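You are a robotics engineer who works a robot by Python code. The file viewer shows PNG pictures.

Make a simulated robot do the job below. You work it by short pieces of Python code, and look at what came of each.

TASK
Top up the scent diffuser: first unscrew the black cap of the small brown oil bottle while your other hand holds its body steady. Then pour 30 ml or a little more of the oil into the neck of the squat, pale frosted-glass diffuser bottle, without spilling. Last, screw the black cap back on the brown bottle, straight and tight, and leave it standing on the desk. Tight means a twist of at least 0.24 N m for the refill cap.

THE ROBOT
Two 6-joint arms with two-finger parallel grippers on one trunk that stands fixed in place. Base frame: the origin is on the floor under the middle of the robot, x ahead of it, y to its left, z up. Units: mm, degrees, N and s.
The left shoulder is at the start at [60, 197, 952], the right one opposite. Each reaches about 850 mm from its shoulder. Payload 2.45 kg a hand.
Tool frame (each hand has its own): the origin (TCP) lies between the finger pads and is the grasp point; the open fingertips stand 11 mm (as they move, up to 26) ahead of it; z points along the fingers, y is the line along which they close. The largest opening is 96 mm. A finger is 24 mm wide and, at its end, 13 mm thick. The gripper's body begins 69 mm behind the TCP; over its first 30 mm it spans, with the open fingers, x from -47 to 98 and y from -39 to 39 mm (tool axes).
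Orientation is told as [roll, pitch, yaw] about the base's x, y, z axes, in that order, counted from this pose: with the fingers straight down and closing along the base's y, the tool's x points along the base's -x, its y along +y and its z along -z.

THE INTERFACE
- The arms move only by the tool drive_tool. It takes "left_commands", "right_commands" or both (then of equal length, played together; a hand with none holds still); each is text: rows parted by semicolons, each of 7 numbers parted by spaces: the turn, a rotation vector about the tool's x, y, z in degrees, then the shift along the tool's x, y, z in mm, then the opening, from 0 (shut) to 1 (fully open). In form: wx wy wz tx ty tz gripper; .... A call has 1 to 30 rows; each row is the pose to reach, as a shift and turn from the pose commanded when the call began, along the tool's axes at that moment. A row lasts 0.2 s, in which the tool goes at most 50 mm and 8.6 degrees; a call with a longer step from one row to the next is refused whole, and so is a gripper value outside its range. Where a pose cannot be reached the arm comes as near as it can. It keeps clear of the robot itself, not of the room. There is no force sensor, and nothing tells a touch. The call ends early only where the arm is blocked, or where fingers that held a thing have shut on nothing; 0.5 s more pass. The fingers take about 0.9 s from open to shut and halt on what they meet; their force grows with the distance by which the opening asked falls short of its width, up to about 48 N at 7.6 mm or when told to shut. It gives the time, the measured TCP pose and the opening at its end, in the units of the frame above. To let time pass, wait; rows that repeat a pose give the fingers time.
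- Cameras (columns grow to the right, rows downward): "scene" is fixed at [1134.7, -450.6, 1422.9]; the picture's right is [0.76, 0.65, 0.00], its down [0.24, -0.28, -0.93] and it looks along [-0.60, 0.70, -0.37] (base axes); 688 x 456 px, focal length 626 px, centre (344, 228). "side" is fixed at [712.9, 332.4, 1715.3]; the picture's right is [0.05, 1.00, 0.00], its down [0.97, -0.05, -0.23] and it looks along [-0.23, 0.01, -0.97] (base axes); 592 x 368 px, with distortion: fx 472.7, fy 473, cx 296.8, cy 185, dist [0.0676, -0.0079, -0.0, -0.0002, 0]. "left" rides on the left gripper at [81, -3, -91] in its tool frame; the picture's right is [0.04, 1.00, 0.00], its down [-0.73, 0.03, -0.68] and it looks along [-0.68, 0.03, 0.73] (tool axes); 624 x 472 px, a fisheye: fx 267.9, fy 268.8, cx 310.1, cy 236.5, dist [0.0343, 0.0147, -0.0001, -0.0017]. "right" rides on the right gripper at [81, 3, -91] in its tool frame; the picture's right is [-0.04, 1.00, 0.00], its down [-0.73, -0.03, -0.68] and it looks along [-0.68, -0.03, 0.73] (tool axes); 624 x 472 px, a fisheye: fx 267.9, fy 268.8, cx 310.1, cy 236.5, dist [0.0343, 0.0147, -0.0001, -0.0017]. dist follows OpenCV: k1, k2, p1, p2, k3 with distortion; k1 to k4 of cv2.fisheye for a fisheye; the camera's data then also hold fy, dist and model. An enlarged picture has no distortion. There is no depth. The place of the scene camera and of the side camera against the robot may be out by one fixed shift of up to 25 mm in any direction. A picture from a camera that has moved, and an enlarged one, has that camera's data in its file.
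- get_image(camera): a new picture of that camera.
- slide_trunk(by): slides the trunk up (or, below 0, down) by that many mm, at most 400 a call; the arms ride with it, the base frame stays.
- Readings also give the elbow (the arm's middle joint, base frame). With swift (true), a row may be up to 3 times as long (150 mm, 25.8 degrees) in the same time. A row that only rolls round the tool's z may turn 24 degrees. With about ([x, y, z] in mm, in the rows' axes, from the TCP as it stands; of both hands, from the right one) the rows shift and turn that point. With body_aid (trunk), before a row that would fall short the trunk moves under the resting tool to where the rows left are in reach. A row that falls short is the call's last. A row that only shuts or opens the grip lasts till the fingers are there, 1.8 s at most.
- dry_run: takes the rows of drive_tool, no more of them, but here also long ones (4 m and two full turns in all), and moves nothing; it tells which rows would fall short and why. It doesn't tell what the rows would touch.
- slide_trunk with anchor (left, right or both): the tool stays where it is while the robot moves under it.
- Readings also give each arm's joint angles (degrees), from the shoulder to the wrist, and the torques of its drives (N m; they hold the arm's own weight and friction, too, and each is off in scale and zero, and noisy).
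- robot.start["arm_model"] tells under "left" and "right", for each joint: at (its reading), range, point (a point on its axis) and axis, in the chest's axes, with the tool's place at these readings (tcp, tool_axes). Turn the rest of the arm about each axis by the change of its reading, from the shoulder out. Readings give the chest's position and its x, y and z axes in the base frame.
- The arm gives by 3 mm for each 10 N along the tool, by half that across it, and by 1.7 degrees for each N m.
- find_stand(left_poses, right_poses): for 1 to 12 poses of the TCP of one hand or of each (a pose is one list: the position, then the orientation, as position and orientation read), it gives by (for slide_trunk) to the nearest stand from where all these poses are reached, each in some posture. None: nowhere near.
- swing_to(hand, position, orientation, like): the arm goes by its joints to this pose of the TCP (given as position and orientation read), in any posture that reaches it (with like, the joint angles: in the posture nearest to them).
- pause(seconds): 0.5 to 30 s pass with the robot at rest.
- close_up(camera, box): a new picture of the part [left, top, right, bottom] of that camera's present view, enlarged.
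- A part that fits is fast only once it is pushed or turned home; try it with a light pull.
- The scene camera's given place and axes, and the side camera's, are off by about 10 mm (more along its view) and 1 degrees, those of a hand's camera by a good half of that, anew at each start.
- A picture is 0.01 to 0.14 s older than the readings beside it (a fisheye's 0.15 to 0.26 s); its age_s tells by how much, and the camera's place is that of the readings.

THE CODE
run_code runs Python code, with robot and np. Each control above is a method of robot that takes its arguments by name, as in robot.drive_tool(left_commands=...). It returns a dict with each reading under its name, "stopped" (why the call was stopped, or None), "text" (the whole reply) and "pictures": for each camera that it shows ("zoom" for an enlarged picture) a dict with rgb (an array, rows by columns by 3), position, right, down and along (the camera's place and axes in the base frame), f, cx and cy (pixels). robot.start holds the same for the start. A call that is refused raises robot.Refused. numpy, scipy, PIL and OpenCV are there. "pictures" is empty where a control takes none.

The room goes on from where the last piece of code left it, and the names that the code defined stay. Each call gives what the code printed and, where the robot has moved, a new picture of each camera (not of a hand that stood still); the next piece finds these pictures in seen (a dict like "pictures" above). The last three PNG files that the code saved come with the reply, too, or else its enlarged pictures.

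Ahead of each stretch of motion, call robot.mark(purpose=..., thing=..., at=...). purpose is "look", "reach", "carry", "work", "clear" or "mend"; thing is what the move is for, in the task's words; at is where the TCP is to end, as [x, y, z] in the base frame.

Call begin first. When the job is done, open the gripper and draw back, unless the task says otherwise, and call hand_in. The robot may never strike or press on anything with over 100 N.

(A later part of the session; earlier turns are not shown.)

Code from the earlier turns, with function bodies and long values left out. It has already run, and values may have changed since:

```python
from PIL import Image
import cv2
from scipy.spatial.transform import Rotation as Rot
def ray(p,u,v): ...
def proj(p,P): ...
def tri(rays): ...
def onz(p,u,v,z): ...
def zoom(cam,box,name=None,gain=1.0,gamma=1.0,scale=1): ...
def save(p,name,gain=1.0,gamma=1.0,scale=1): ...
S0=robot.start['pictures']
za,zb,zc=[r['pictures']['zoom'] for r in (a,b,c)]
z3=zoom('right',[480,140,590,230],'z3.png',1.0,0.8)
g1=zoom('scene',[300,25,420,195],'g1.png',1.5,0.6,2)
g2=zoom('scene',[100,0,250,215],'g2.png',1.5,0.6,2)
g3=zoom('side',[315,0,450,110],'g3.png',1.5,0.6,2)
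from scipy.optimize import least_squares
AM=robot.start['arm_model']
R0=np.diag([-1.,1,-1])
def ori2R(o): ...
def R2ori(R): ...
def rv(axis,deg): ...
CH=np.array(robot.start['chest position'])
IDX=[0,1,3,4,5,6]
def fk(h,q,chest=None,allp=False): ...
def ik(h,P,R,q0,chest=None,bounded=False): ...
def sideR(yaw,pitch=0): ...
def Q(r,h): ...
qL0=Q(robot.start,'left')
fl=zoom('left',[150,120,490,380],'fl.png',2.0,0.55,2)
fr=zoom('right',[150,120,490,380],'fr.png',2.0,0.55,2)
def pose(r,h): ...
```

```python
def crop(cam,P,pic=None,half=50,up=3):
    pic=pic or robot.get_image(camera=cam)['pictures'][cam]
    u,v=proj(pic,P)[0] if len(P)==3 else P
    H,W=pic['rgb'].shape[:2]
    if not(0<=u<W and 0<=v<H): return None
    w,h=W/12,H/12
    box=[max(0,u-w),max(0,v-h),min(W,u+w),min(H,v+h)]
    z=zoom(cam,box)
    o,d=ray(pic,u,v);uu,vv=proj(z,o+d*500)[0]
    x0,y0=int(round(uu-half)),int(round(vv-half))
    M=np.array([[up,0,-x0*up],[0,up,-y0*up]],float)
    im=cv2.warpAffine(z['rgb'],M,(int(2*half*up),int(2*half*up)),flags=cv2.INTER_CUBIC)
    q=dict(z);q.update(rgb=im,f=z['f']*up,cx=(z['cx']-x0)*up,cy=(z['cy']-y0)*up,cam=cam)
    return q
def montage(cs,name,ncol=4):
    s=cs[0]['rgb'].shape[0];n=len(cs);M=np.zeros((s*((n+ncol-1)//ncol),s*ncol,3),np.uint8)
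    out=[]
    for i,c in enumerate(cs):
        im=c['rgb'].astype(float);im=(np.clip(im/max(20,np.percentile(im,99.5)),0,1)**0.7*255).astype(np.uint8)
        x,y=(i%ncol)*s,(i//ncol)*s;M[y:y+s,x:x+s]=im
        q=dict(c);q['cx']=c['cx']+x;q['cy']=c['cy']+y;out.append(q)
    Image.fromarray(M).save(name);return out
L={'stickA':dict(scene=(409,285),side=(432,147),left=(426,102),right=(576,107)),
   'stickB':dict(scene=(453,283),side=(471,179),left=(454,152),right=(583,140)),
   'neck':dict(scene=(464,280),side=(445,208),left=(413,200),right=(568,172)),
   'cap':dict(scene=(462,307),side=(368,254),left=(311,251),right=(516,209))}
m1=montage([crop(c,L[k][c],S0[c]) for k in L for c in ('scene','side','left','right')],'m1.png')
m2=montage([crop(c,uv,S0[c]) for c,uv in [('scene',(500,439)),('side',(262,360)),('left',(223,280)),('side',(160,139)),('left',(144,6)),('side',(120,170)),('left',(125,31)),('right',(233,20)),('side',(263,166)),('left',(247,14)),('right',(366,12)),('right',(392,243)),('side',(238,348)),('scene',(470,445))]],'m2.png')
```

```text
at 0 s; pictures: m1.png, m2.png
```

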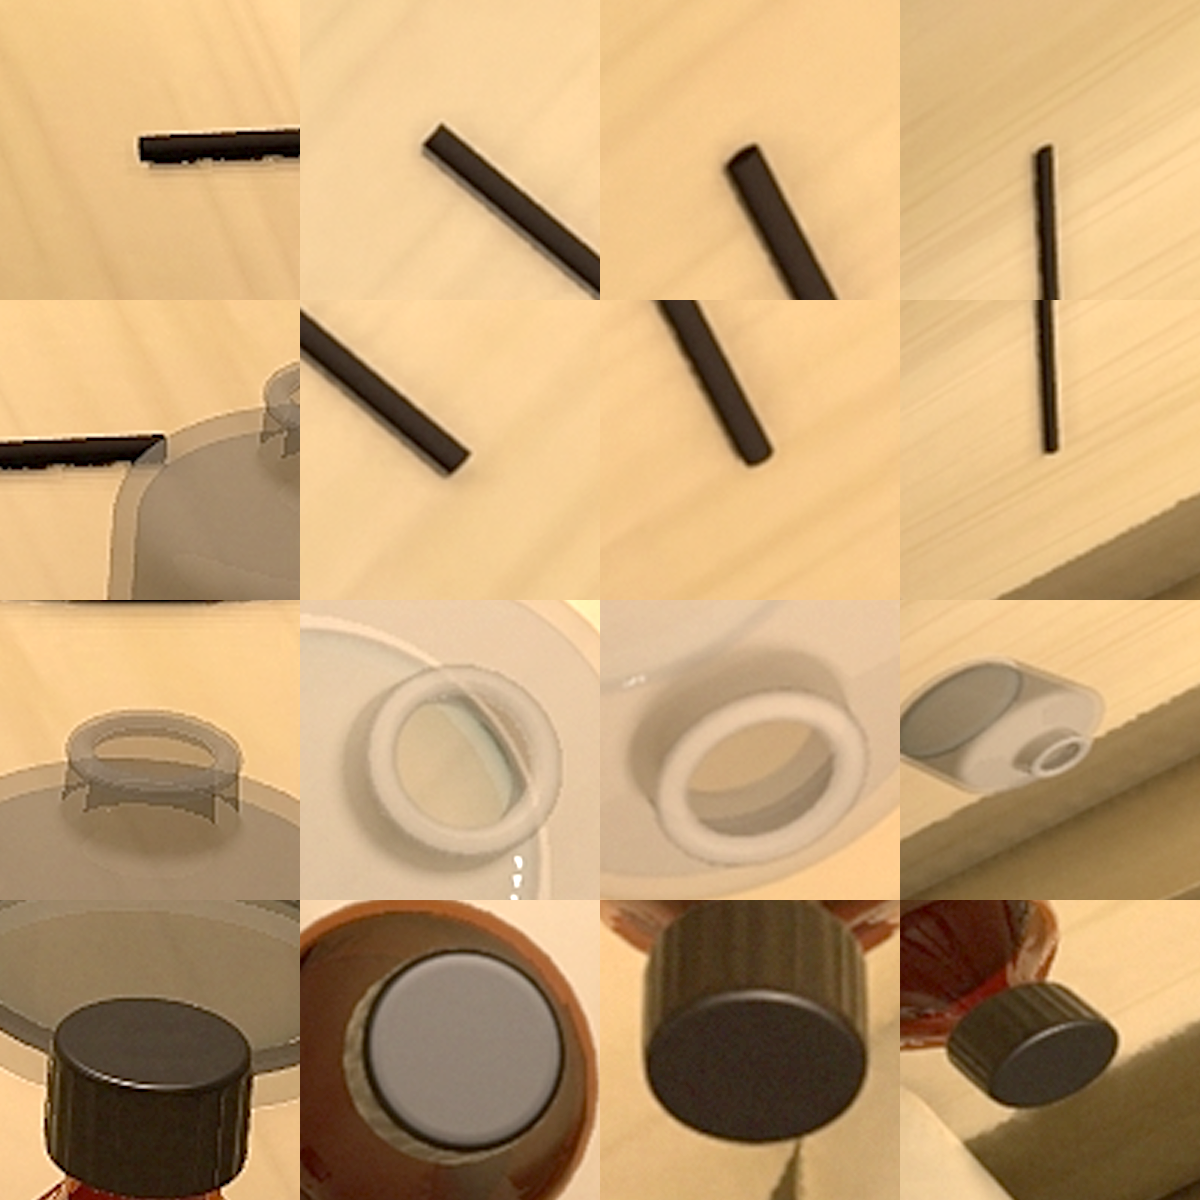

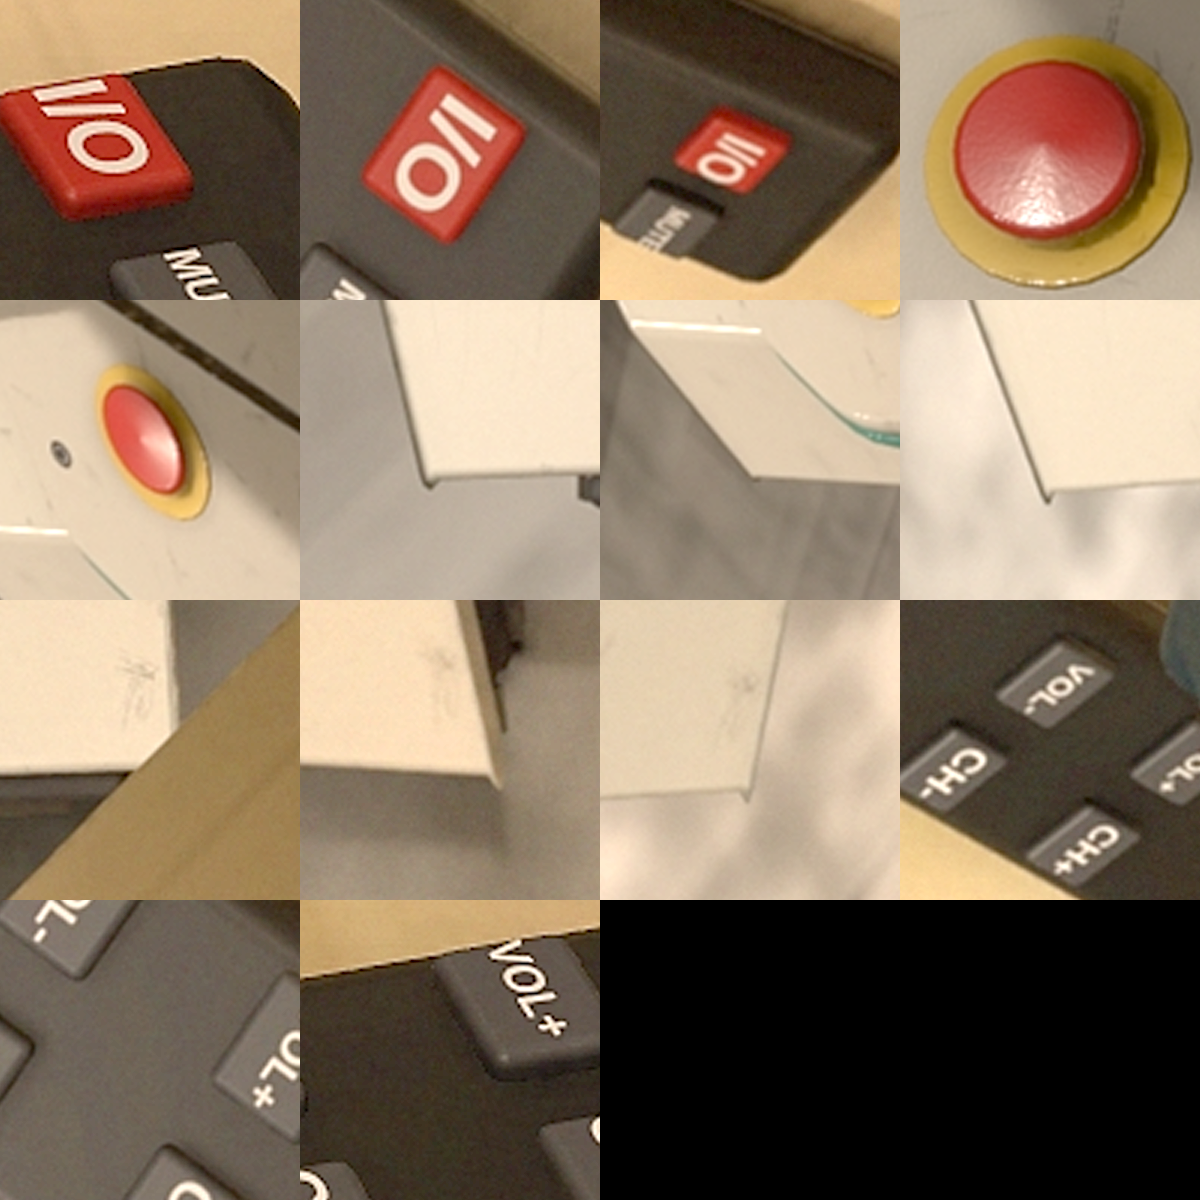

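```python
def camR(p): 
    M=np.stack([p['right'],p['down'],p['along']],1);U,_,V=np.linalg.svd(M);return U@V
NOM={}
for c in ('scene','side'): NOM[c]=(np.array(S0[c]['position']),camR(S0[c]))
for c,y in (('left',-3),('right',3)): NOM[c]=(np.array([81,y,-91.]),pose(robot.start,c)[1].T@camR(S0[c]))
POSES={};OBS=[];PTS={}
def addpose(k,r,pics=None):
    for h in ('left','right'):
        P,R=pose(r,h)
        if pics and h in pics:
            R2=camR(pics[h])@NOM[h][1].T;P2=pics[h]['position']-R2@NOM[h][0]
            print(k,h,'reading',P,'from cam',P2,np.degrees(Rot.from_matrix(R2@R.T).as_rotvec()))
            P=(P+P2)/2;R=R2
        POSES[(h,k)]=(P,R)
addpose(0,robot.start,S0)
def ob(cam,k,p,uv,pt,s=1,sig=0.6,frame=None,sign=(1,1,1)):
    u,v=[(a+.5)/s-.5 for a in uv]
    d=np.array([(u-p['cx'])/p['f'],(v-p['cy'])/p['f'],1]);d/=np.linalg.norm(d)
    OBS.append(dict(cam=cam,k=k,d=d,pt=pt,sig=sig,frame=frame,sign=np.array(sign)))
def pt(n,x,sig=200): PTS[n]=(np.array(x,float),np.ones(3)*sig)
for n,x in dict(stickA=(422,632,757),stickB=(495,704,757),neck=(560,630,820),cap=(645,472,850),remO=(830,260,775),estop=(100,-100,300),bR=(250,-250,100),bL=(250,250,100),scr=(230,240,110),volp=(800,230,775),volm=(790,200,775)).items(): pt(n,x,1000)
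pt('tip',(11,48,11),np.array([1,.4,.7]));pt('padb',(12,48,-28),np.array([1,.5,20]));pt('step',(22,15,-69),np.array([20,20,4]));pt('kn',(14,60,-33),20);pt('wrist',(0,0,-221.6),.1)
C4=('scene','side','left','right')
for i,(n,uvs) in enumerate(dict(stickA=[(140,148),(433,134),(741,155),(1045,149)],stickB=[(165,448),(459,465),(759,456),(1051,450)],neck=[(155,748),(466,760),(764,778),(1062,754)],cap=[(151,1044),(466,1048),(757,1066),(1053,1063)]).items()):
    for j in range(4): ob(C4[j],0,m1[i*4+j],uvs[j],n,sig=.4)
for i,n,uv,sg in [(0,'remO',(110,150),.4),(1,'remO',(428,177),.4),(2,'remO',(722,167),.4),(3,'estop',(1047,149),1.5),(4,'estop',(143,440),1.5),(5,'bR',(431,480),1.5),(6,'bR',(757,477),1.5),(7,'bR',(1049,493),1.5),(9,'bL',(493,778),1.5),(10,'bL',(747,791),1.5),(8,'scr',(138,667),1.5),(9,'scr',(440,657),1.5),(10,'scr',(744,684),1.5),(11,'volp',(1168,784),.4),(12,'volp',(263,1097),.4),(13,'volp',(551,1027),.4),(11,'volm',(1030,708),.4),(12,'volm',(40,935),.4)]:
    ob(m2[i]['cam'],0,m2[i],uv,n,sig=sg)
for h,p,D in (('left',fl,[('tip',(1,-1,1),(264,480)),('tip',(1,1,1),(912,503)),('tip',(-1,-1,1),(297,596)),('tip',(-1,1,1),(867,613)),('padb',(-1,-1,1),(195,824)),('padb',(-1,1,1),(968,842)),('step',(1,-1,1),(385,1088)),('step',(1,1,1),(838,1092)),('kn',(1,1,1),(1166,766))]),
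              ('right',fr,[('tip',(1,-1,1),(274,478)),('tip',(1,1,1),(870,458)),('tip',(-1,-1,1),(314,582)),('tip',(-1,1,1),(842,566)),('padb',(-1,-1,1),(228,782)),('padb',(-1,1,1),(928,768)),('step',(1,-1,1),(358,951)),('step',(1,1,1),(738,946)),('kn',(1,1,1),(1098,677)),('kn',(1,-1,1),(51,704))])):
    for n,sg,uv in D: ob(h,0,p,uv,n,2,.4,h,sg)
for c,h,p,D in (('scene','left',g1,[('tip',(1,1,1),(771,793)),('tip',(-1,1,1),(822,801)),('kn',(-1,-1,1),(629,746)),('kn',(-1,1,1),(844,669)),('wrist',(1,1,1),(722,161))]),
   ('scene','right',g2,[('tip',(1,1,1),(818,791)),('tip',(-1,1,1),(864,803)),('kn',(-1,-1,1),(564,749)),('kn',(-1,1,1),(881,662))]),
   ('side','left',g3,[('kn',(-1,-1,1),(270,578)),('kn',(-1,1,1),(875,558)),('tip',(-1,-1,1),(311,663)),('tip',(-1,1,1),(759,650))])):
    for n,sg,uv in D: ob(c,0,p,uv,n,2,1.5 if n=='wrist' else .7,h,sg)
SOL={}
def BA(verbose=True):
    pk=[k for k in POSES if any((o['cam'],o['k'])==k or (o['frame'],o['k'])==k for o in OBS)];pn=list(PTS)
    def unpack(x):
        i=0;C={};T={};X={}
        for c in C4:
            C[c]=(NOM[c][0]+x[i:i+3],Rot.from_rotvec(np.radians(x[i+3:i+6])).as_matrix()@NOM[c][1]);i+=6
        for k in pk:
            T[k]=(POSES[k][0]+x[i:i+3],Rot.from_rotvec(np.radians(x[i+3:i+6])).as_matrix()@POSES[k][1]);i+=6
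        for n in pn: X[n]=PTS[n][0]+x[i:i+3];i+=3
        return C,T,X
    sg=np.concatenate([[15]*3+[1]*3]*2+[[4]*3+[.6]*3]*2+[[.8]*3+[.12]*3]*len(pk)+[PTS[n][1] for n in pn])
    def res(x,raw=False):
        C,T,X=unpack(x);out=[]
        for o in OBS:
            P=X[o['pt']]*o['sign']
            if o['frame']: t=T[(o['frame'],o['k'])];P=t[0]+t[1]@P
            if o['cam'] in('left','right'): t=T[(o['cam'],o['k'])];P=t[1].T@(P-t[0])
            c=C[o['cam']];P=c[1].T@(P-c[0]);e=P-o['d']*(P@o['d'])
            out.append(e if raw else e/o['sig'])
        return out if raw else np.concatenate(out+[x/sg])
    s=least_squares(res,np.zeros(len(sg)),loss='soft_l1',f_scale=2,x_scale=np.minimum(sg,5))
    C,T,X=unpack(s.x);SOL.update(C=C,T=T,X=X)
    sd=np.sqrt(np.diag(np.linalg.inv(s.jac.T@s.jac)))
    if verbose:
        for i,c in enumerate(list(C4)+pk): print(c,s.x[6*i:6*i+6],sd[6*i:6*i+6])
        j=6*(4+len(pk))
        for i,n in enumerate(pn): print(n,X[n],sd[j+3*i:j+3*i+3])
        print('cost',s.cost,[(o['cam'],o['k'],o['pt'],round(float(np.linalg.norm(e)),1)) for o,e in zip(OBS,res(s.x,True)) if np.linalg.norm(e)>1.5*o['sig']])
BA()
```

```text
0 left reading [ 425.4  465.4 1057.4] from cam [ 424.39  466.18 1056.69] [-0.  0.  0.]
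0 right reading [ 436.1   43.2 1138.3] from cam [ 435.    43.6 1135.1] [0. 0. 0.]
scene [  3.1    7.63 -15.06  -0.12   0.37  -0.6 ] [3.73 2.48 3.42 0.11 0.24 0.14]
side [  3.7    6.69 -20.88   0.32   0.13   0.78] [3.01 1.7  2.18 0.13 0.25 0.15]
left [ 0.58 -1.93  8.35  0.18  0.4  -0.04] [0.59 0.36 0.84 0.12 0.26 0.15]
right [ 3.62  2.56 -1.99  0.31  0.36  0.42] [0.64 0.36 0.86 0.12 0.25 0.14]
('left', 0) [-0.15 -0.14 -0.19  0.04 -0.01 -0.03] [0.73 0.77 0.7  0.11 0.12 0.11]
('right', 0) [ 0.13  0.1   0.28 -0.   -0.02 -0.01] [0.73 0.76 0.7  0.1  0.12 0.11]
stickA [421.94 634.26 750.89] [1.68 1.44 1.71]
stickB [496.63 709.19 750.25] [1.74 1.66 1.79]
neck [563.94 631.84 808.89] [1.52 1.42 1.65]
cap [647.48 474.95 841.44] [1.42 1.17 1.65]
remO [829.26 274.15 768.47] [2.   1.37 2.35]
estop [204.66 -78.52 227.74] [4.42 3.78 7.56]
bR [ 276.97 -246.49  109.54] [4.68 3.4  6.93]
bL [277.24 250.28 113.19] [4.41 2.19 7.09]
scr [261.75 244.89 127.89] [4.35 2.1  6.41]
volp [809.2  244.06 768.68] [1.98 1.28 2.26]
volm [792.6  221.22 768.85] [2.01 1.26 2.32]
tip [11.73 48.16 10.62] [0.17 0.23 0.66]
padb [ 10.15  48.88 -32.24] [1.08 0.57 0.97]
step [ 20.62  15.16 -67.68] [2.36 0.61 1.05]
kn [ 12.07  61.36 -35.25] [0.46 0.37 0.77]
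wrist [  -0.     0.  -221.6] [0.1 0.1 0.1]
cost 22.11059020493643 [('right', 0, 'neck', 0.6), ('scene', 0, 'tip', 1.2), ('scene', 0, 'kn', 1.4)]
at 0 s; pictures: none, as the robot has not moved
```

```python
def fix(p,cam,T=None):
    P,R=SOL['C'][cam]
    if cam in('left','right') and T is not None: P,R=T[0]+T[1]@P,T[1]@R
    q=dict(p);q.update(position=P,right=R[:,0],down=R[:,1],along=R[:,2]);return q
def big(p,s,box=None):
    im=p['rgb'];x0=y0=0
    if box: x0,y0,x1,y1=box;im=im[y0:y1,x0:x1]
    q=dict(p);q.update(rgb=cv2.resize(im,None,fx=s,fy=s,interpolation=cv2.INTER_CUBIC),f=p['f']*s,cx=(p['cx']-x0+.5)*s-.5,cy=(p['cy']-y0+.5)*s-.5);return q
def circ(C,r,R=np.eye(3),n=48):
    a=np.linspace(0,2*np.pi,n,endpoint=False);return np.array(C)+r*(np.outer(np.cos(a),R[:,0])+np.outer(np.sin(a),R[:,1]))
def show(p,name,sets=(),gain=1.5,gamma=.7):
    im=(np.clip(p['rgb']/255.*gain,0,1)**gamma*255).astype(np.uint8).copy()
    cols=[(0,255,0),(0,200,255),(255,255,0),(255,0,255),(255,255,255)]
    for i,S in enumerate(sets):
        for u,v in proj(p,S):
            if abs(u)<5000 and abs(v)<5000: cv2.circle(im,(int(round(u)),int(round(v))),1,cols[i%5],-1)
    Image.fromarray(im).save(name)
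B0=SOL['X']['cap'].copy();D0=SOL['X']['neck'].copy()
pb=big(fix(zoom('scene',[440,298,484,358]),'scene'),3,(220,20,460,440))
pd=big(fix(zoom('scene',[440,268,490,318]),'scene'),3,(180,60,480,400))
def plane(p,C,u,v):
    o,d=ray(p,u,v);n=C-o;n[2]=0;n/=np.linalg.norm(n);P=o+d*((C-o)@n)/(d@n);return ((P-C)@np.array([n[1],-n[0],0])).round(2),P[2].round(2)
zz=lambda C,z:np.array([C[0],C[1],z])
show(pb,'pb.png',[circ(B0,11),circ(zz(B0,827),11),circ(zz(B0,806),20.5),circ(zz(B0,749),20.5)],2,.6)
show(pd,'pd.png',[circ(D0,10.7),circ(D0,7.7),circ(zz(D0,790),29),circ(zz(D0,749),29)],1.6,1)
```

```text
at 0 s; pictures: pb.png, pd.png
```

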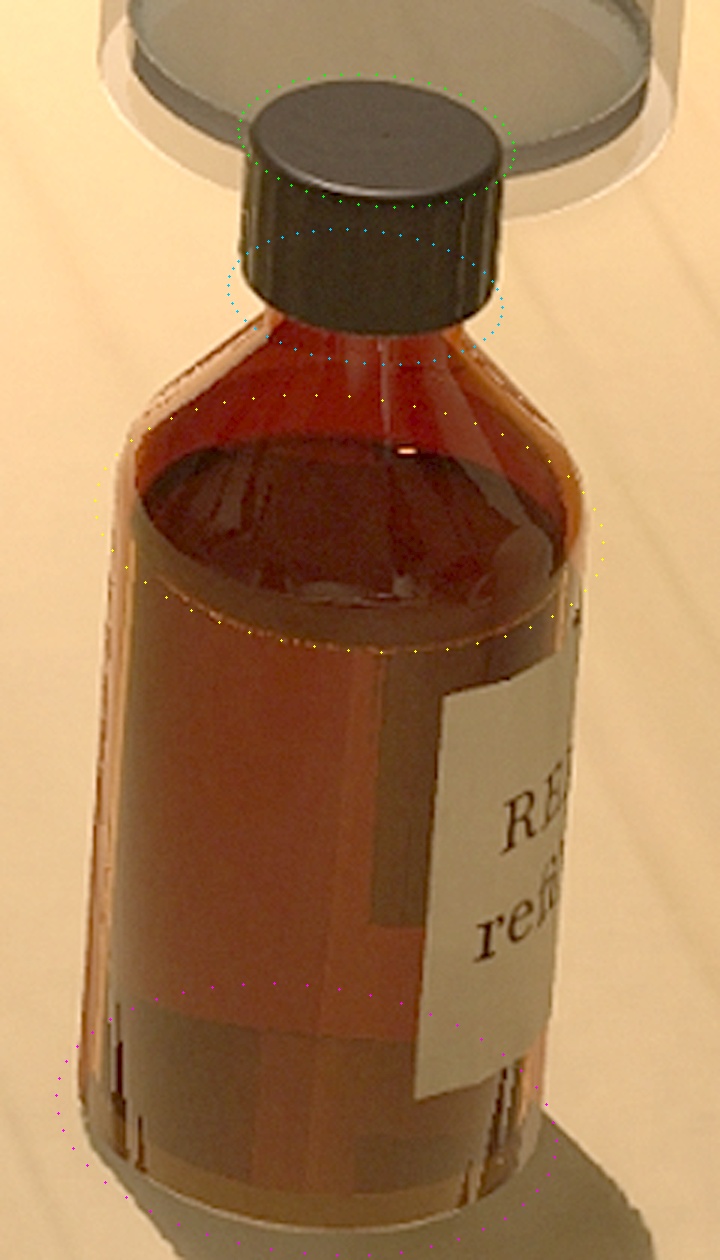

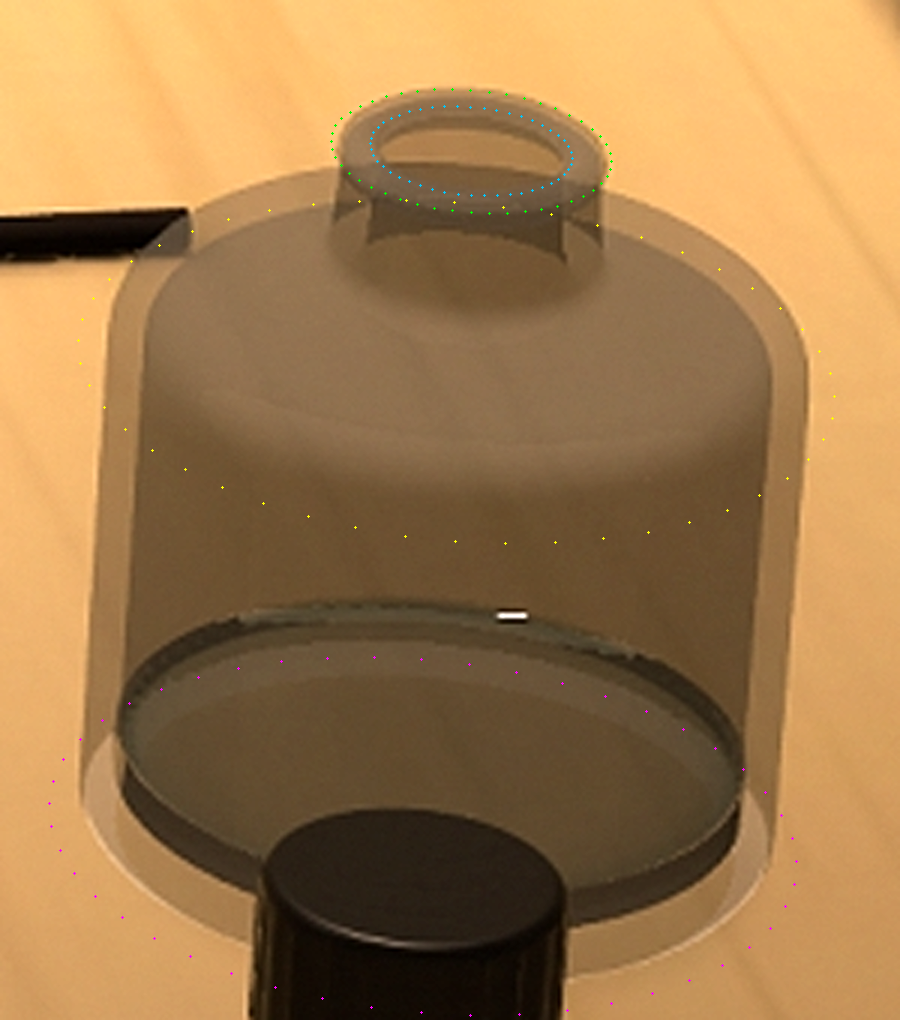

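```python
CMD={h:(SOL['T'][(h,0)][0].copy(),R0.copy()) for h in ('left','right')}
GR={'left':1.0,'right':1.0}
LAST=robot.start
def prof(n,a=.25):
    t=(np.arange(n)+.5)/n;v=np.minimum(1,np.minimum(t,1-t)/a);s=np.cumsum(v);return s/s[-1]
def slerp(Ra,Rb,s): return Rot.from_rotvec(Rot.from_matrix(Rb@Ra.T).as_rotvec()*s).as_matrix()@Ra
def line(A,B,n,a=.3): return [(A[0]+(B[0]-A[0])*s,slerp(A[1],B[1],s)) for s in prof(n,a)]
def bez(ps,s):
    ps=[np.array(p,float) for p in ps]
    while len(ps)>1: ps=[a+(b-a)*s for a,b in zip(ps,ps[1:])]
    return ps[0]
def rows(h,path,g=None):
    P0,Ra=CMD[h];g=GR[h] if g is None else g
    g=np.ones(len(path))*g
    return '; '.join(' '.join('%.3f'%x for x in np.r_[np.degrees(Rot.from_matrix(Ra.T@R).as_rotvec()),Ra.T@(P-P0),gg]) for (P,R),gg in zip(path,g))
def rep(r):
    print('t',r['t'],'stopped',r['stopped'],'chest',r['chest position'])
    for h in ('left','right'):
        P,R=pose(r,h)
        print(h,P,'err',P-CMD[h][0],np.degrees(Rot.from_matrix(R@CMD[h][1].T).as_rotvec()),'w',r[h+'_gripper_width'],'q',Q(r,h),'tq',np.array(r[h+'_joint torques'])[IDX])
def go(left=None,right=None,gl=None,gr=None,dry=False,**kw):
    global LAST
    a={}
    if left: a['left_commands']=rows('left',left,gl)
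    if right: a['right_commands']=rows('right',right,gr)
    if dry: print(robot.dry_run(**a)['text']);return
    r=robot.drive_tool(**a,**kw);LAST=r
    for h,p,g in (('left',left,gl),('right',right,gr)):
        if p:
            CMD[h]=(p[-1][0].copy(),p[-1][1].copy())
            if g is not None: GR[h]=float(np.atleast_1d(g)[-1])
    rep(r)
    if r['stopped']: print(r['text'])
    return r
def chk(h,path,q=None,every=1):
    q=Q(LAST,h) if q is None else q
    for i,(P,R) in enumerate(path):
        q,e=ik(h,P,R,q)
        if i%every==0 or i==len(path)-1: print(i,P.round(0),q.round(0),round(e,1),'wrist',(P-221.6*R[:,2]).round(0),'elbow',fk(h,q,allp=True)[2][2].round(0))
    return q
CH=np.array([0,0,950.5])
ZD=750.0
RG=sideR(0,12);PG=np.array([B0[0],B0[1],ZD+42])
Ppre=PG-75*RG[:,2]+[0,0,5]
w=Rot.from_matrix(RG@R0.T).as_rotvec();w=w/np.linalg.norm(w)
if (rv(w,90)@R0)[1,2]>0: w=-w
print(w)
path1=[(bez([CMD['left'][0],[470,400,930],Ppre-70*RG[:,2]+[0,-30,10],Ppre],s),rv(w,180*s)@R0) for s in prof(28,.2)]
q=chk('left',path1,every=2)
go(left=path1,dry=True)
print('station');
for P,yaw in (((470,170,860),-50),((470,170,860),-35),((500,150,860),-35),((500,150,840),-45)):
    chk('left',[(np.array(P,float),sideR(yaw,12))],q)
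    chk('right',[(np.array(P,float)+[0,0,64],R0),(np.array(P,float)+[0,0,110],R0)])
print('pour')
for yaw in (10,20,30):
    chk('left',[(np.array([545,675,830.]),sideR(yaw,12)@rv([0,0,1],a)) for a in (0,95)],q)
```

```text
[-0.63  0.    0.78]
0 [ 425.  465. 1055.] [ 21.  14.  66. -18.  92. -22.] 0.0 wrist [ 425.  467. 1277.] elbow [ 168.  345. 1234.]
2 [ 430.  459. 1043.] [ 23.  15.  67. -15.  92. -19.] 0.0 wrist [ 429.  475. 1264.] elbow [ 173.  349. 1230.]
4 [ 438.  449. 1020.] [ 26.  17.  68.  -7.  90. -12.] 0.0 wrist [ 433.  492. 1237.] elbow [ 179.  357. 1223.]
6 [450. 440. 989.] [30. 20. 71.  3. 86. -5.] 0.0 wrist [ 431.  517. 1196.] elbow [ 185.  370. 1212.]
8 [461. 434. 960.] [35. 22. 74. 13. 81.  1.] 0.0 wrist [ 423.  541. 1150.] elbow [ 187.  384. 1201.]
10 [473. 432. 933.] [40. 24. 79. 24. 76.  5.] 0.0 wrist [ 409.  559. 1102.] elbow [ 188.  397. 1190.]
12 [485. 433. 908.] [44. 26. 84. 36. 71.  7.] 0.0 wrist [ 391.  571. 1054.] elbow [ 188.  410. 1179.]
14 [497. 437. 885.] [47. 28. 89. 48. 66.  8.] 0.0 wrist [ 373.  575. 1007.] elbow [ 189.  422. 1166.]
16 [510. 442. 865.] [49. 31. 94. 62. 62.  8.] 0.0 wrist [357. 569. 963.] elbow [ 191.  433. 1153.]
18 [524. 449. 848.] [50. 33. 99. 77. 59.  6.] 0.0 wrist [346. 556. 925.] elbow [ 195.  441. 1141.]
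20 [539. 457. 833.] [ 50.  36. 103.  93.  57.   4.] 0.0 wrist [340. 535. 894.] elbow [ 202.  445. 1130.]
22 [555. 466. 822.] [ 48.  38. 107. 110.  57.   3.] 0.0 wrist [343. 509. 872.] elbow [ 214.  444. 1121.]
24 [567. 472. 815.] [ 46.  39. 109. 123.  57.   3.] 0.0 wrist [351. 487. 862.] elbow [ 225.  440. 1116.]
26 [573. 475. 813.] [ 45.  40. 109. 130.  57.   3.] 0.0 wrist [357. 476. 859.] elbow [ 231.  437. 1114.]
27 [574. 475. 813.] [ 45.  40. 109. 131.  57.   3.] 0.0 wrist [357. 475. 859.] elbow [ 232.  437. 1114.]
left hand would fall short: row 28 (row 28: joint 4 at its end (1 is at the shoulder); short by 2.0 mm and 55.0 degrees; another posture of the arm reaches the last pose; with body_aid the robot looks for a place from which the rows are in reach)
station
0 [470. 170. 860.] [ 28.  30. 135.  98.  60.   2.] 0.0 wrist [331. 336. 906.] elbow [ 235.  379. 1174.]
0 [470. 170. 924.] [-45.  59.  55. -14.  81.  49.] 0.0 wrist [ 470.  170. 1146.] elbow [ 276.  -42. 1158.]
1 [470. 170. 970.] [-46.  60.  45. -14.  90.  48.] 0.0 wrist [ 470.  170. 1192.] elbow [ 273.  -36. 1157.]
0 [470. 170. 860.] [ 25.  30. 145. 124.  65. -14.] 0.0 wrist [292. 294. 906.] elbow [ 240.  368. 1179.]
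0 [470. 170. 924.] [-45.  59.  55. -14.  81.  49.] 0.0 wrist [ 470.  170. 1146.] elbow [ 276.  -42. 1158.]
1 [470. 170. 970.] [-46.  60.  45. -14.  90.  48.] 0.0 wrist [ 470.  170. 1192.] elbow [ 273.  -36. 1157.]
0 [500. 150. 860.] [ 19.  33. 141. 130.  63. -12.] 0.0 wrist [322. 274. 906.] elbow [ 259.  350. 1176.]
0 [500. 150. 924.] [-42.  61.  49. -15.  83.  45.] 0.0 wrist [ 500.  150. 1146.] elbow [ 291.  -48. 1145.]
1 [500. 150. 970.] [-43.  63.  38. -15.  94.  44.] 0.0 wrist [ 500.  150. 1192.] elbow [ 290.  -39. 1140.]
0 [500. 150. 840.] [ 23.  36. 134. 112.  60.  -5.] 0.0 wrist [347. 303. 886.] elbow [ 268.  366. 1155.]
0 [500. 150. 904.] [-41.  61.  53. -15.  80.  46.] 0.0 wrist [ 500.  150. 1126.] elbow [ 294.  -49. 1143.]
1 [500. 150. 950.] [-42.  62.  44. -15.  89.  44.] 0.0 wrist [ 500.  150. 1172.] elbow [ 290.  -44. 1144.]
pour
0 [545. 675. 830.] [ 58.  45.  80. 112.  49.  30.] 0.0 wrist [332. 637. 876.] elbow [ 197.  479. 1075.]
1 [545. 675. 830.] [ 58.  45.  80. 112.  49. -65.] 0.0 wrist [332. 637. 876.] elbow [ 197.  479. 1075.]
0 [545. 675. 830.] [ 55.  42.  88. 132.  46.  16.] 0.0 wrist [341. 601. 876.] elbow [ 203.  468. 1090.]
1 [545. 675. 830.] [ 55.  42.  88. 132.  46. -79.] 0.0 wrist [341. 601. 876.] elbow [ 203.  468. 1090.]
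0 [545. 675. 830.] [ 51.  41.  93. 153.  46.   2.] 0.0 wrist [357. 567. 876.] elbow [ 214.  457. 1100.]
1 [545. 675. 830.] [ 51.  41.  93. 153.  46. -93.] 0.0 wrist [357. 567. 876.] elbow [ 214.  457. 1100.]
at 0 s; pictures: scene, side
```

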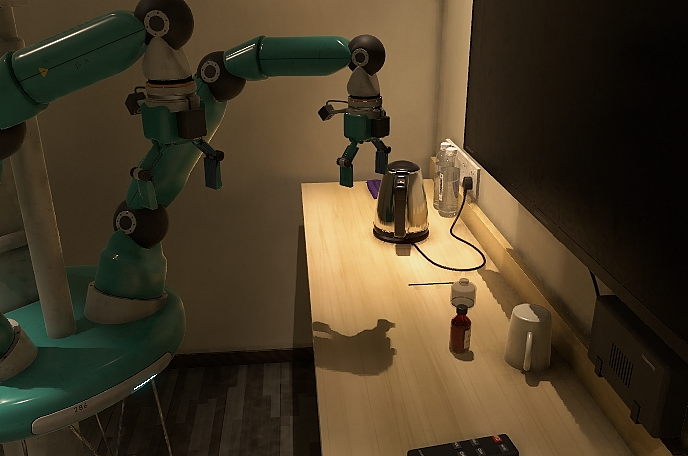

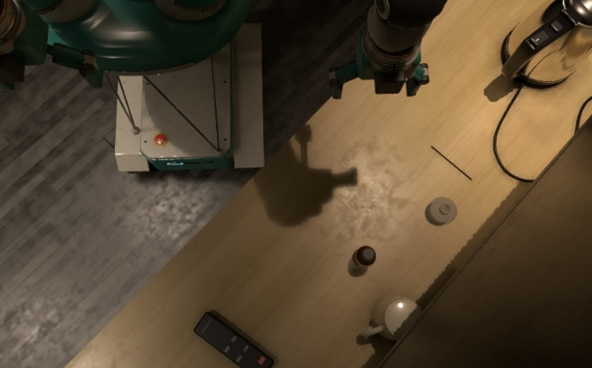

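```python
def rows(h,path,g=None):
    P0,Ra=CMD[h];g=GR[h] if g is None else g
    g=np.ones(len(path))*g;out=[];prev=np.zeros(3)
    for (P,R),gg in zip(path,g):
        w=np.degrees(Rot.from_matrix(Ra.T@R).as_rotvec());n=np.linalg.norm(w)
        if n>1e-6: w=min([w+k*360*w/n for k in (-2,-1,0,1)],key=lambda c:np.linalg.norm(c-prev))
        prev=w;out.append(' '.join('%.3f'%x for x in np.r_[w,Ra.T@(P-P0),gg]))
    return '; '.join(out)
print(rows('left',path1).split(';')[-3:])
go(left=path1,dry=True)
```

```text
[' 111.474 -0.000 -137.659 -146.129 7.849 243.036 1.000', ' 112.827 -0.000 -139.329 -148.559 8.934 243.964 1.000', ' 113.278 0.000 -139.886 -149.375 9.293 244.261 1.000']
every row is in reach
at 0 s; pictures: scene, side
```

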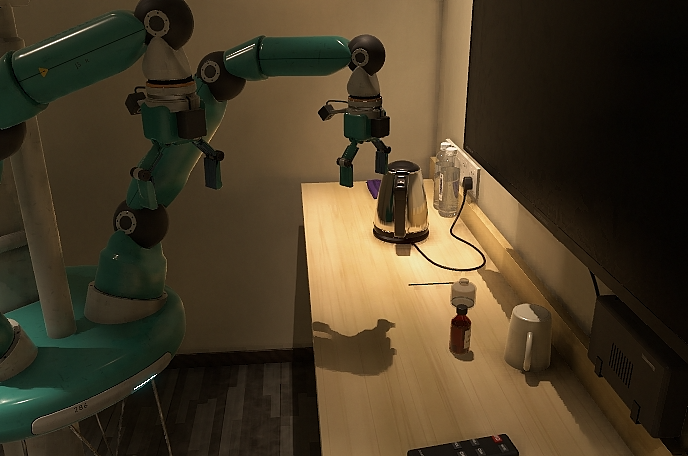

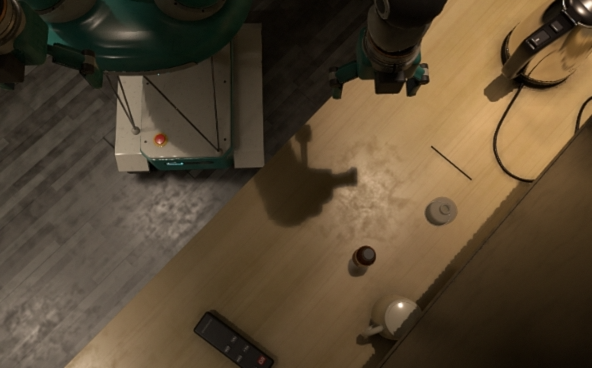

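```python
refside=zoom('side',[392,180,492,242])
robot.mark(purpose='reach',thing='brown oil bottle',at=[float(x) for x in PG])
r1=go(left=path1)
def snap(cams=C4): return {c:robot.get_image(camera=c)['pictures'][c] for c in cams}
S1=snap();addpose(1,r1,S1)
```

```text
t 6.6 stopped None chest [-0.9, 0.2, 951.8]
left [574.7 473.7 813.7] err [ 0.58 -1.25  1.11] [ 0.06  0.1  -0.01] w 96.0 q [ 44.4  39.4 109.7 130.6  56.3   3. ] tq [ -4.89 -17.11  -4.88  -0.06   1.08   0.04]
right [ 436.1   43.3 1138.6] err [ 0.42 -0.2   1.62] [0.  0.1 0. ] w 96.2 q [-44.2  40.8  41.9 -15.2 110.9  40.4] tq [ -4.95 -12.22  -4.74  -0.08  -0.01   0.05]
1 left reading [574.7 473.7 813.7] from cam [575.7  476.89 813.54] [0.09 0.06 0.11]
1 right reading [ 436.1   43.3 1138.6] from cam [ 434.95   43.7  1135.35] [ 0.   -0.07 -0.  ]
at 7 s; pictures: scene, left, side, 049_zoom.png
```

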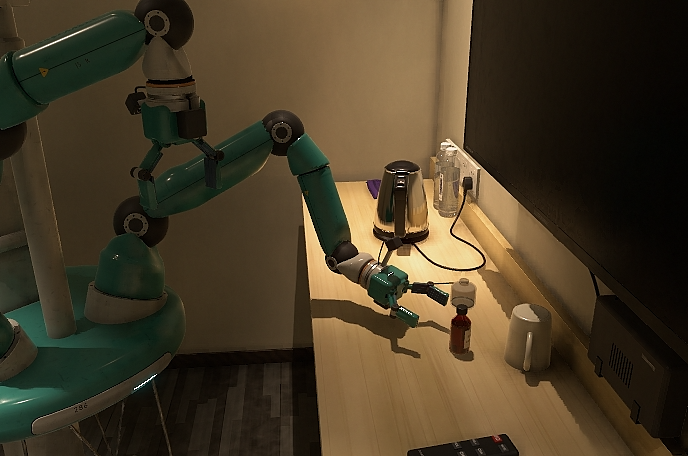

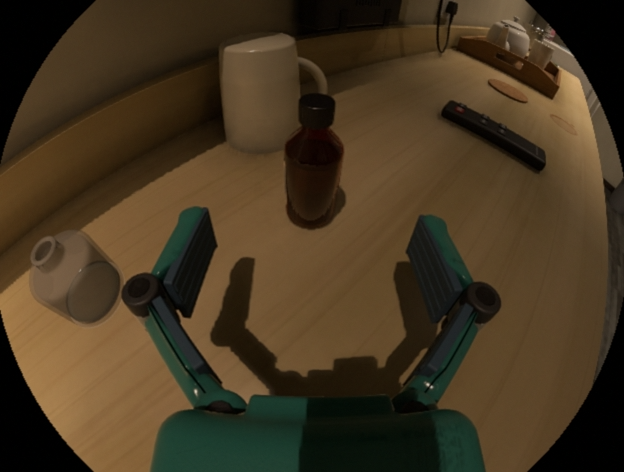

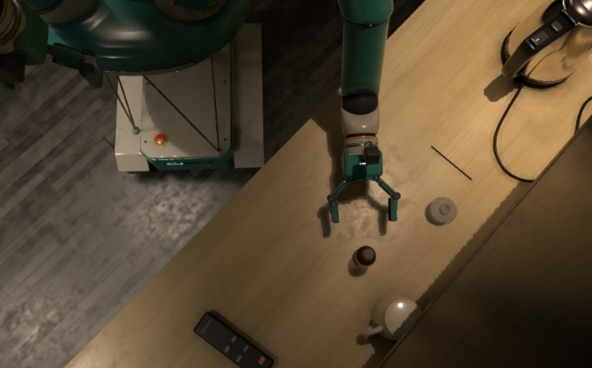

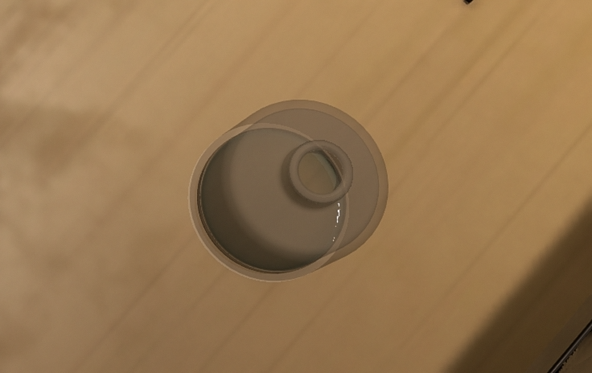

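```python
T1=POSES[('left',1)]
def tp(T,n,sg=(1,1,1)): return T[0]+T[1]@(SOL['X'][n]*np.array(sg))
FS={c:fix(S0[c],c) for c in ('scene','side')}
FL=fix(S1['left'],'left',T1)
items=[('left','cap',None),('left','neck',None),('left','remO',None),('side','kn',(1,1,1)),('side','kn',(1,-1,1)),('scene','kn',(1,1,1)),('scene','kn',(1,-1,1)),('side','tip',(1,-1,1)),('scene','tip',(1,-1,1))]
cs=[]
for c,n,sg in items:
    pic=FL if c=='left' else FS[c]
    uv=proj(pic,SOL['X'][n] if sg is None else tp(T1,n,sg))[0]
    cs.append(crop(c,tuple(uv),S1[c],*((133.4,1.5) if c=='left' else (66.7,3))))
m3=montage(cs,'m3.png',3)
```

```text
at 7 s; pictures: m3.png
```

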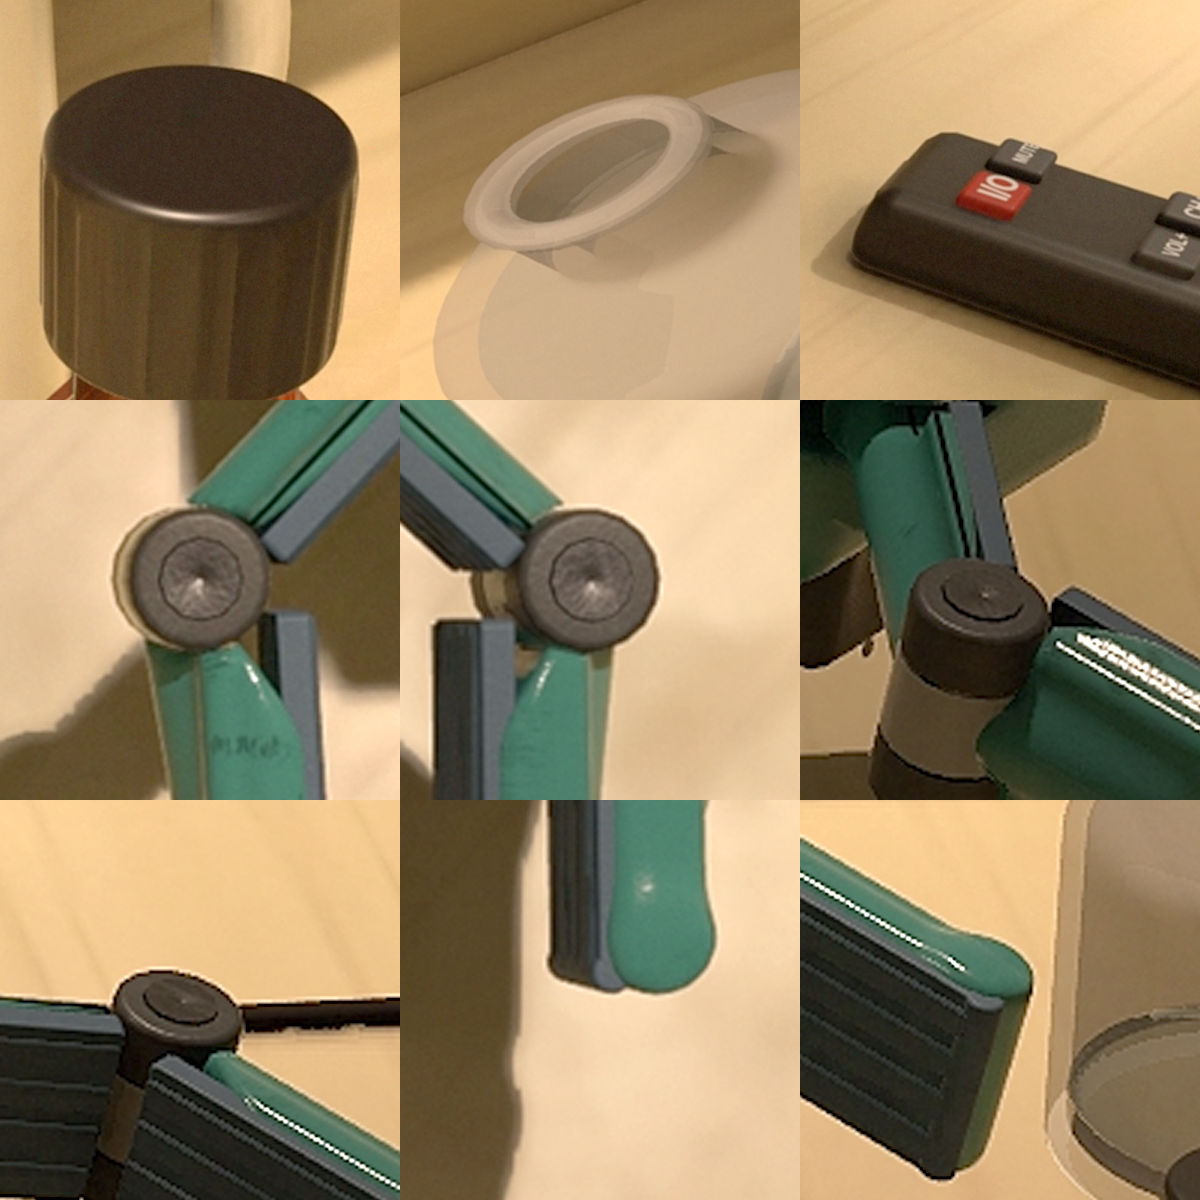

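```python
for i,(uv,(c,n,sg)) in enumerate(zip([(200,140),(588,170),(1007,186),(202,579),(591,579),(984,594),(181,1002),(597,988),(972,1003)],items)):
    ob(c,1,m3[i],uv,n,sig=.3 if n!='tip' else .7,frame='left' if sg else None,sign=sg or (1,1,1))
ob('left',1,m3[2],(1180,236),'volp',sig=.4)
BA()
T=SOL['T'][('left',1)];print(T[0],R2ori(T[1]),CMD['left'][0]);print('cap in tool',T[1].T@(SOL['X']['cap']-T[0]),SOL['X']['cap']-T[0])
```

```text
scene [  3.45   7.66 -13.01  -0.08   0.22  -0.57] [2.56 2.09 2.21 0.09 0.13 0.11]
side [  2.09   6.5  -19.57   0.34  -0.06   0.8 ] [1.86 1.64 1.58 0.11 0.13 0.11]
left [ 0.31 -1.91  8.34  0.22  0.27 -0.12] [0.42 0.28 0.74 0.09 0.12 0.12]
right [ 3.78  2.45 -2.01  0.28  0.17  0.4 ] [0.47 0.33 0.79 0.11 0.15 0.13]
('left', 0) [ 0.16 -0.21  0.12  0.11 -0.06 -0.11] [0.63 0.59 0.58 0.1  0.12 0.11]
('right', 0) [ 0.31  0.11  0.23  0.02 -0.03 -0.02] [0.73 0.73 0.68 0.1  0.11 0.11]
('left', 1) [-0.5   0.05 -0.28 -0.11 -0.    0.05] [0.7  0.61 0.7  0.11 0.11 0.1 ]
stickA [423.48 634.18 751.99] [0.89 0.95 1.13]
stickB [498.1  709.08 751.63] [0.95 1.05 1.12]
neck [565.19 631.83 810.46] [0.85 0.86 0.93]
cap [648.72 475.15 843.1 ] [0.82 0.66 0.81]
remO [830.6  274.21 770.15] [1.16 0.83 1.01]
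estop [207.94 -78.36 226.81] [2.77 3.6  7.22]
bR [ 280.95 -245.61  109.79] [2.51 3.08 6.27]
bL [281.11 251.   114.23] [2.17 1.85 6.55]
scr [265.61 245.5  128.84] [2.15 1.76 5.82]
volp [810.88 244.59 770.32] [1.14 0.8  1.02]
volm [794.04 221.57 770.71] [1.19 0.82 1.26]
tip [11.74 48.04 10.09] [0.17 0.2  0.63]
padb [ 10.19  48.8  -32.6 ] [1.04 0.54 0.92]
step [ 21.07  15.02 -68.03] [2.32 0.6  1.  ]
kn [ 12.65  60.93 -35.98] [0.34 0.21 0.68]
wrist [  -0.     0.  -221.6] [0.1 0.1 0.1]
cost 33.426522229009734 [('right', 0, 'neck', 0.7), ('scene', 0, 'tip', 1.5), ('scene', 0, 'kn', 1.2), ('scene', 0, 'kn', 1.4), ('left', 1, 'remO', 0.5)]
[574.69 475.35 813.34] [ -0.21  77.84 179.96] [574.12 474.95 812.59]
cap in tool [44.68  0.38 66.1 ] [74.03 -0.19 29.76]
at 7 s; pictures: none, as the robot has not moved
```

```python
B0=SOL['X']['cap'].copy();D0=SOL['X']['neck'].copy();ZD=B0[2]-91
CMD['left']=(T[0].copy(),CMD['left'][1])
PG=np.array([B0[0]-.5,B0[1],ZD+42])
p=line(CMD['left'],(PG,RG),8)
robot.mark(purpose='reach',thing='brown oil bottle',at=[float(x) for x in PG])
r2=go(left=p+[p[-1]]*2,gl=list(np.linspace(.96,.58,8))+[.42,.28])
S2=snap();addpose(2,r2,S2)
zoom('scene',[395,265,505,365],'a.png',1.5,.7,2);
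```

```text
t 10.3 stopped None chest [-0.8, 0.2, 951.8]
left [648.5 472.6 795.1] err [ 0.28 -2.55  1.  ] [0.02 0.1  0.1 ] w 36.3 q [ 38.7  48.1  94.3 133.2  49.5   6.5] tq [ -4.51 -17.98  -4.65   0.12   0.8   -0.08]
right [ 436.2   43.3 1138.6] err [ 0.52 -0.2   1.62] [0.  0.1 0. ] w 96.2 q [-44.2  40.8  41.9 -15.2 110.9  40.4] tq [ -4.86 -12.42  -4.77  -0.08  -0.02   0.07]
2 left reading [648.5 472.6 795.1] from cam [648.46 474.59 795.54] [-0.    0.14  0.11]
2 right reading [ 436.2   43.3 1138.6] from cam [ 435.05   43.61 1135.35] [ 0.01 -0.07 -0.  ]
at 10 s; pictures: scene, left, side, a.png
```

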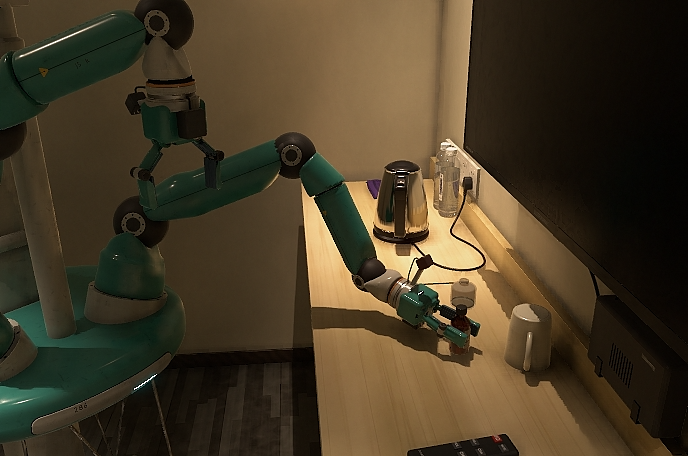

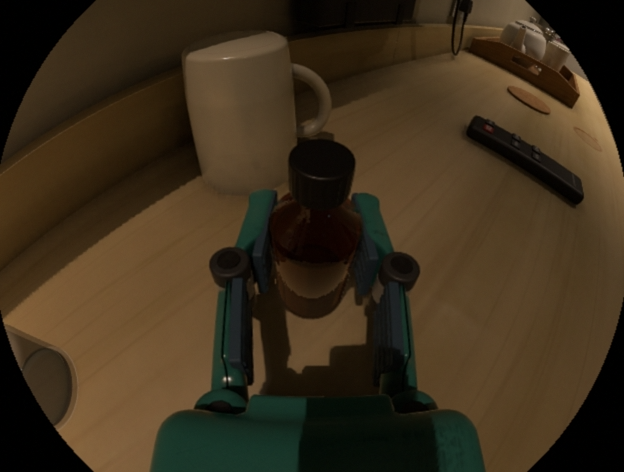

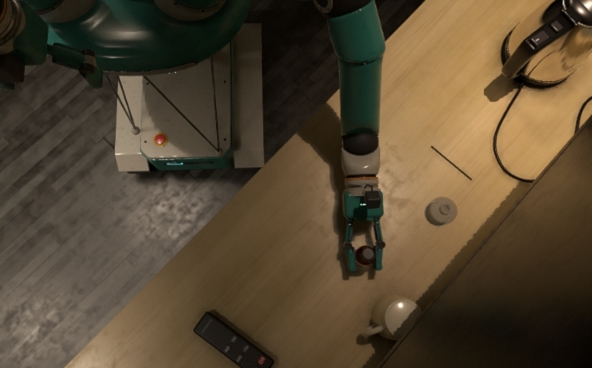

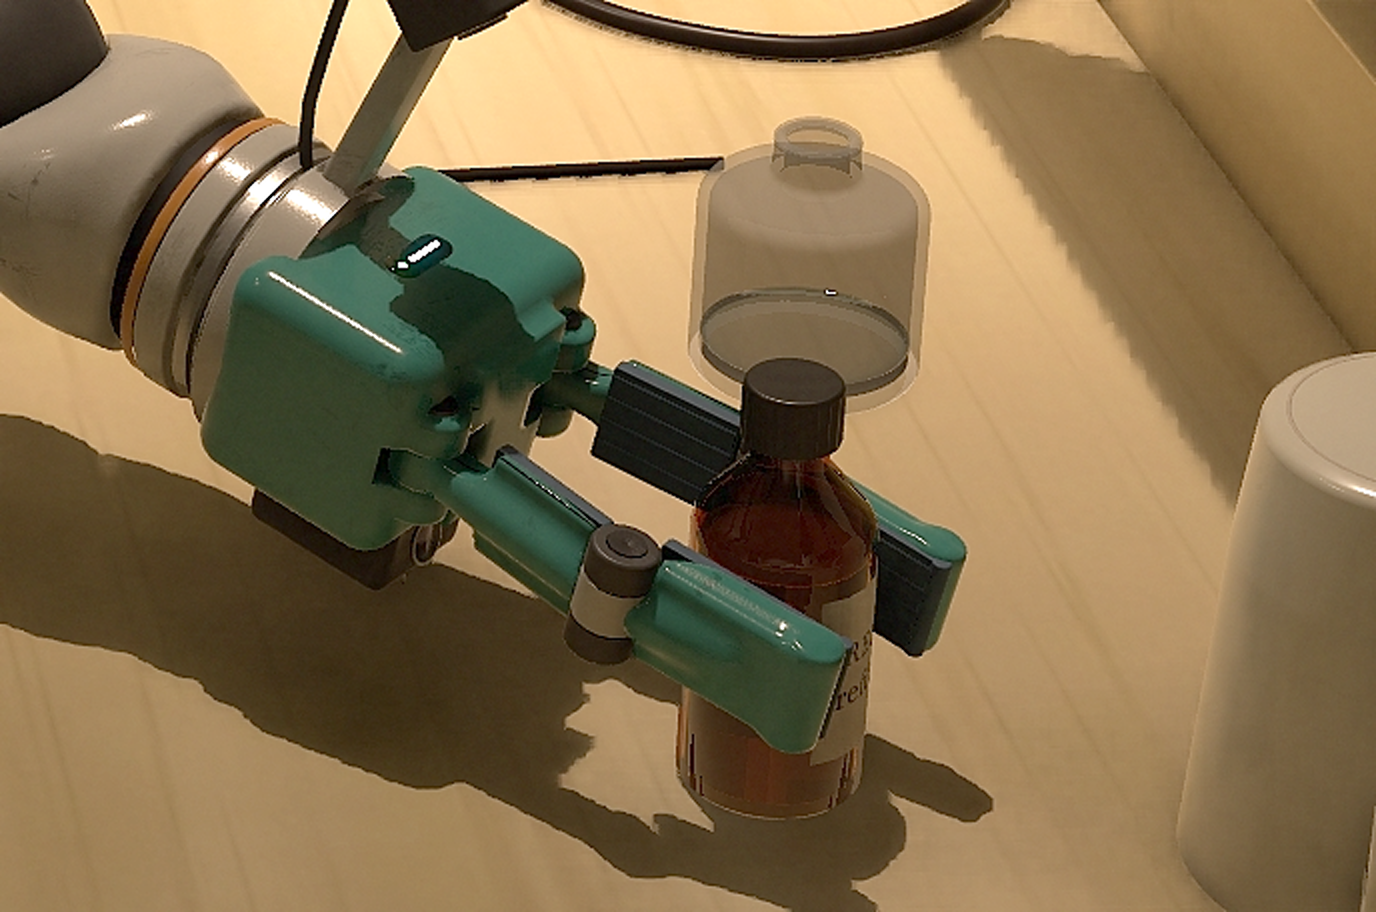

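```python
T2=POSES[('left',2)]
FS={c:fix(S0[c],c) for c in ('scene','side')}
pt('capL',T2[1].T@(B0-T2[0]),10);SOL['X']['capL']=PTS['capL'][0]
pt('knL',(12.65,31,-22),np.array([.3,3,5]));SOL['X']['knL']=PTS['knL'][0]
def crops(items,k,S,name,ncol=3):
    cs=[]
    for it in items:
        c,n,h,sg=it[:4]
        pic=fix(S[c],c,POSES.get((c,k)))
        uv=proj(pic,SOL['X'][n] if h is None else tp(POSES[(h,k)],n,sg))[0]
        up=it[4] if len(it)>4 else (1.5 if c in('left','right') else 3)
        cs.append(crop(c,tuple(uv),S[c],200.1/up,up))
    return montage(cs,name,ncol)
def addobs(items,k,m,uvs,sig=.3):
    for it,p,uv in zip(items,m,uvs):
        if uv: ob(it[0],k,p,uv,it[1],sig=sig,frame=it[2],sign=it[3] or (1,1,1))
I=(1,1,1);J=(1,-1,1)
it4=[('left','capL','left',I,.9),('scene','capL','left',I),('side','capL','left',I),('left','knL','left',I),('left','knL','left',J),('scene','knL','left',I),('side','knL','left',I),('side','knL','left',J),('left','remO',None,None)]
m4=crops(it4,2,S2,'m4.png')
pb2=big(fix(zoom('scene',[440,298,484,358]),'scene'),3,(220,20,460,440))
show(pb2,'pb.png',[circ(B0,10.3),circ(B0-[0,0,12.3],10.3),circ(zz(B0,ZD+55),17.5),circ(zz(B0,ZD+.5),19)],2,.6)
```

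```text
at 10 s; pictures: m4.png, pb.png
```

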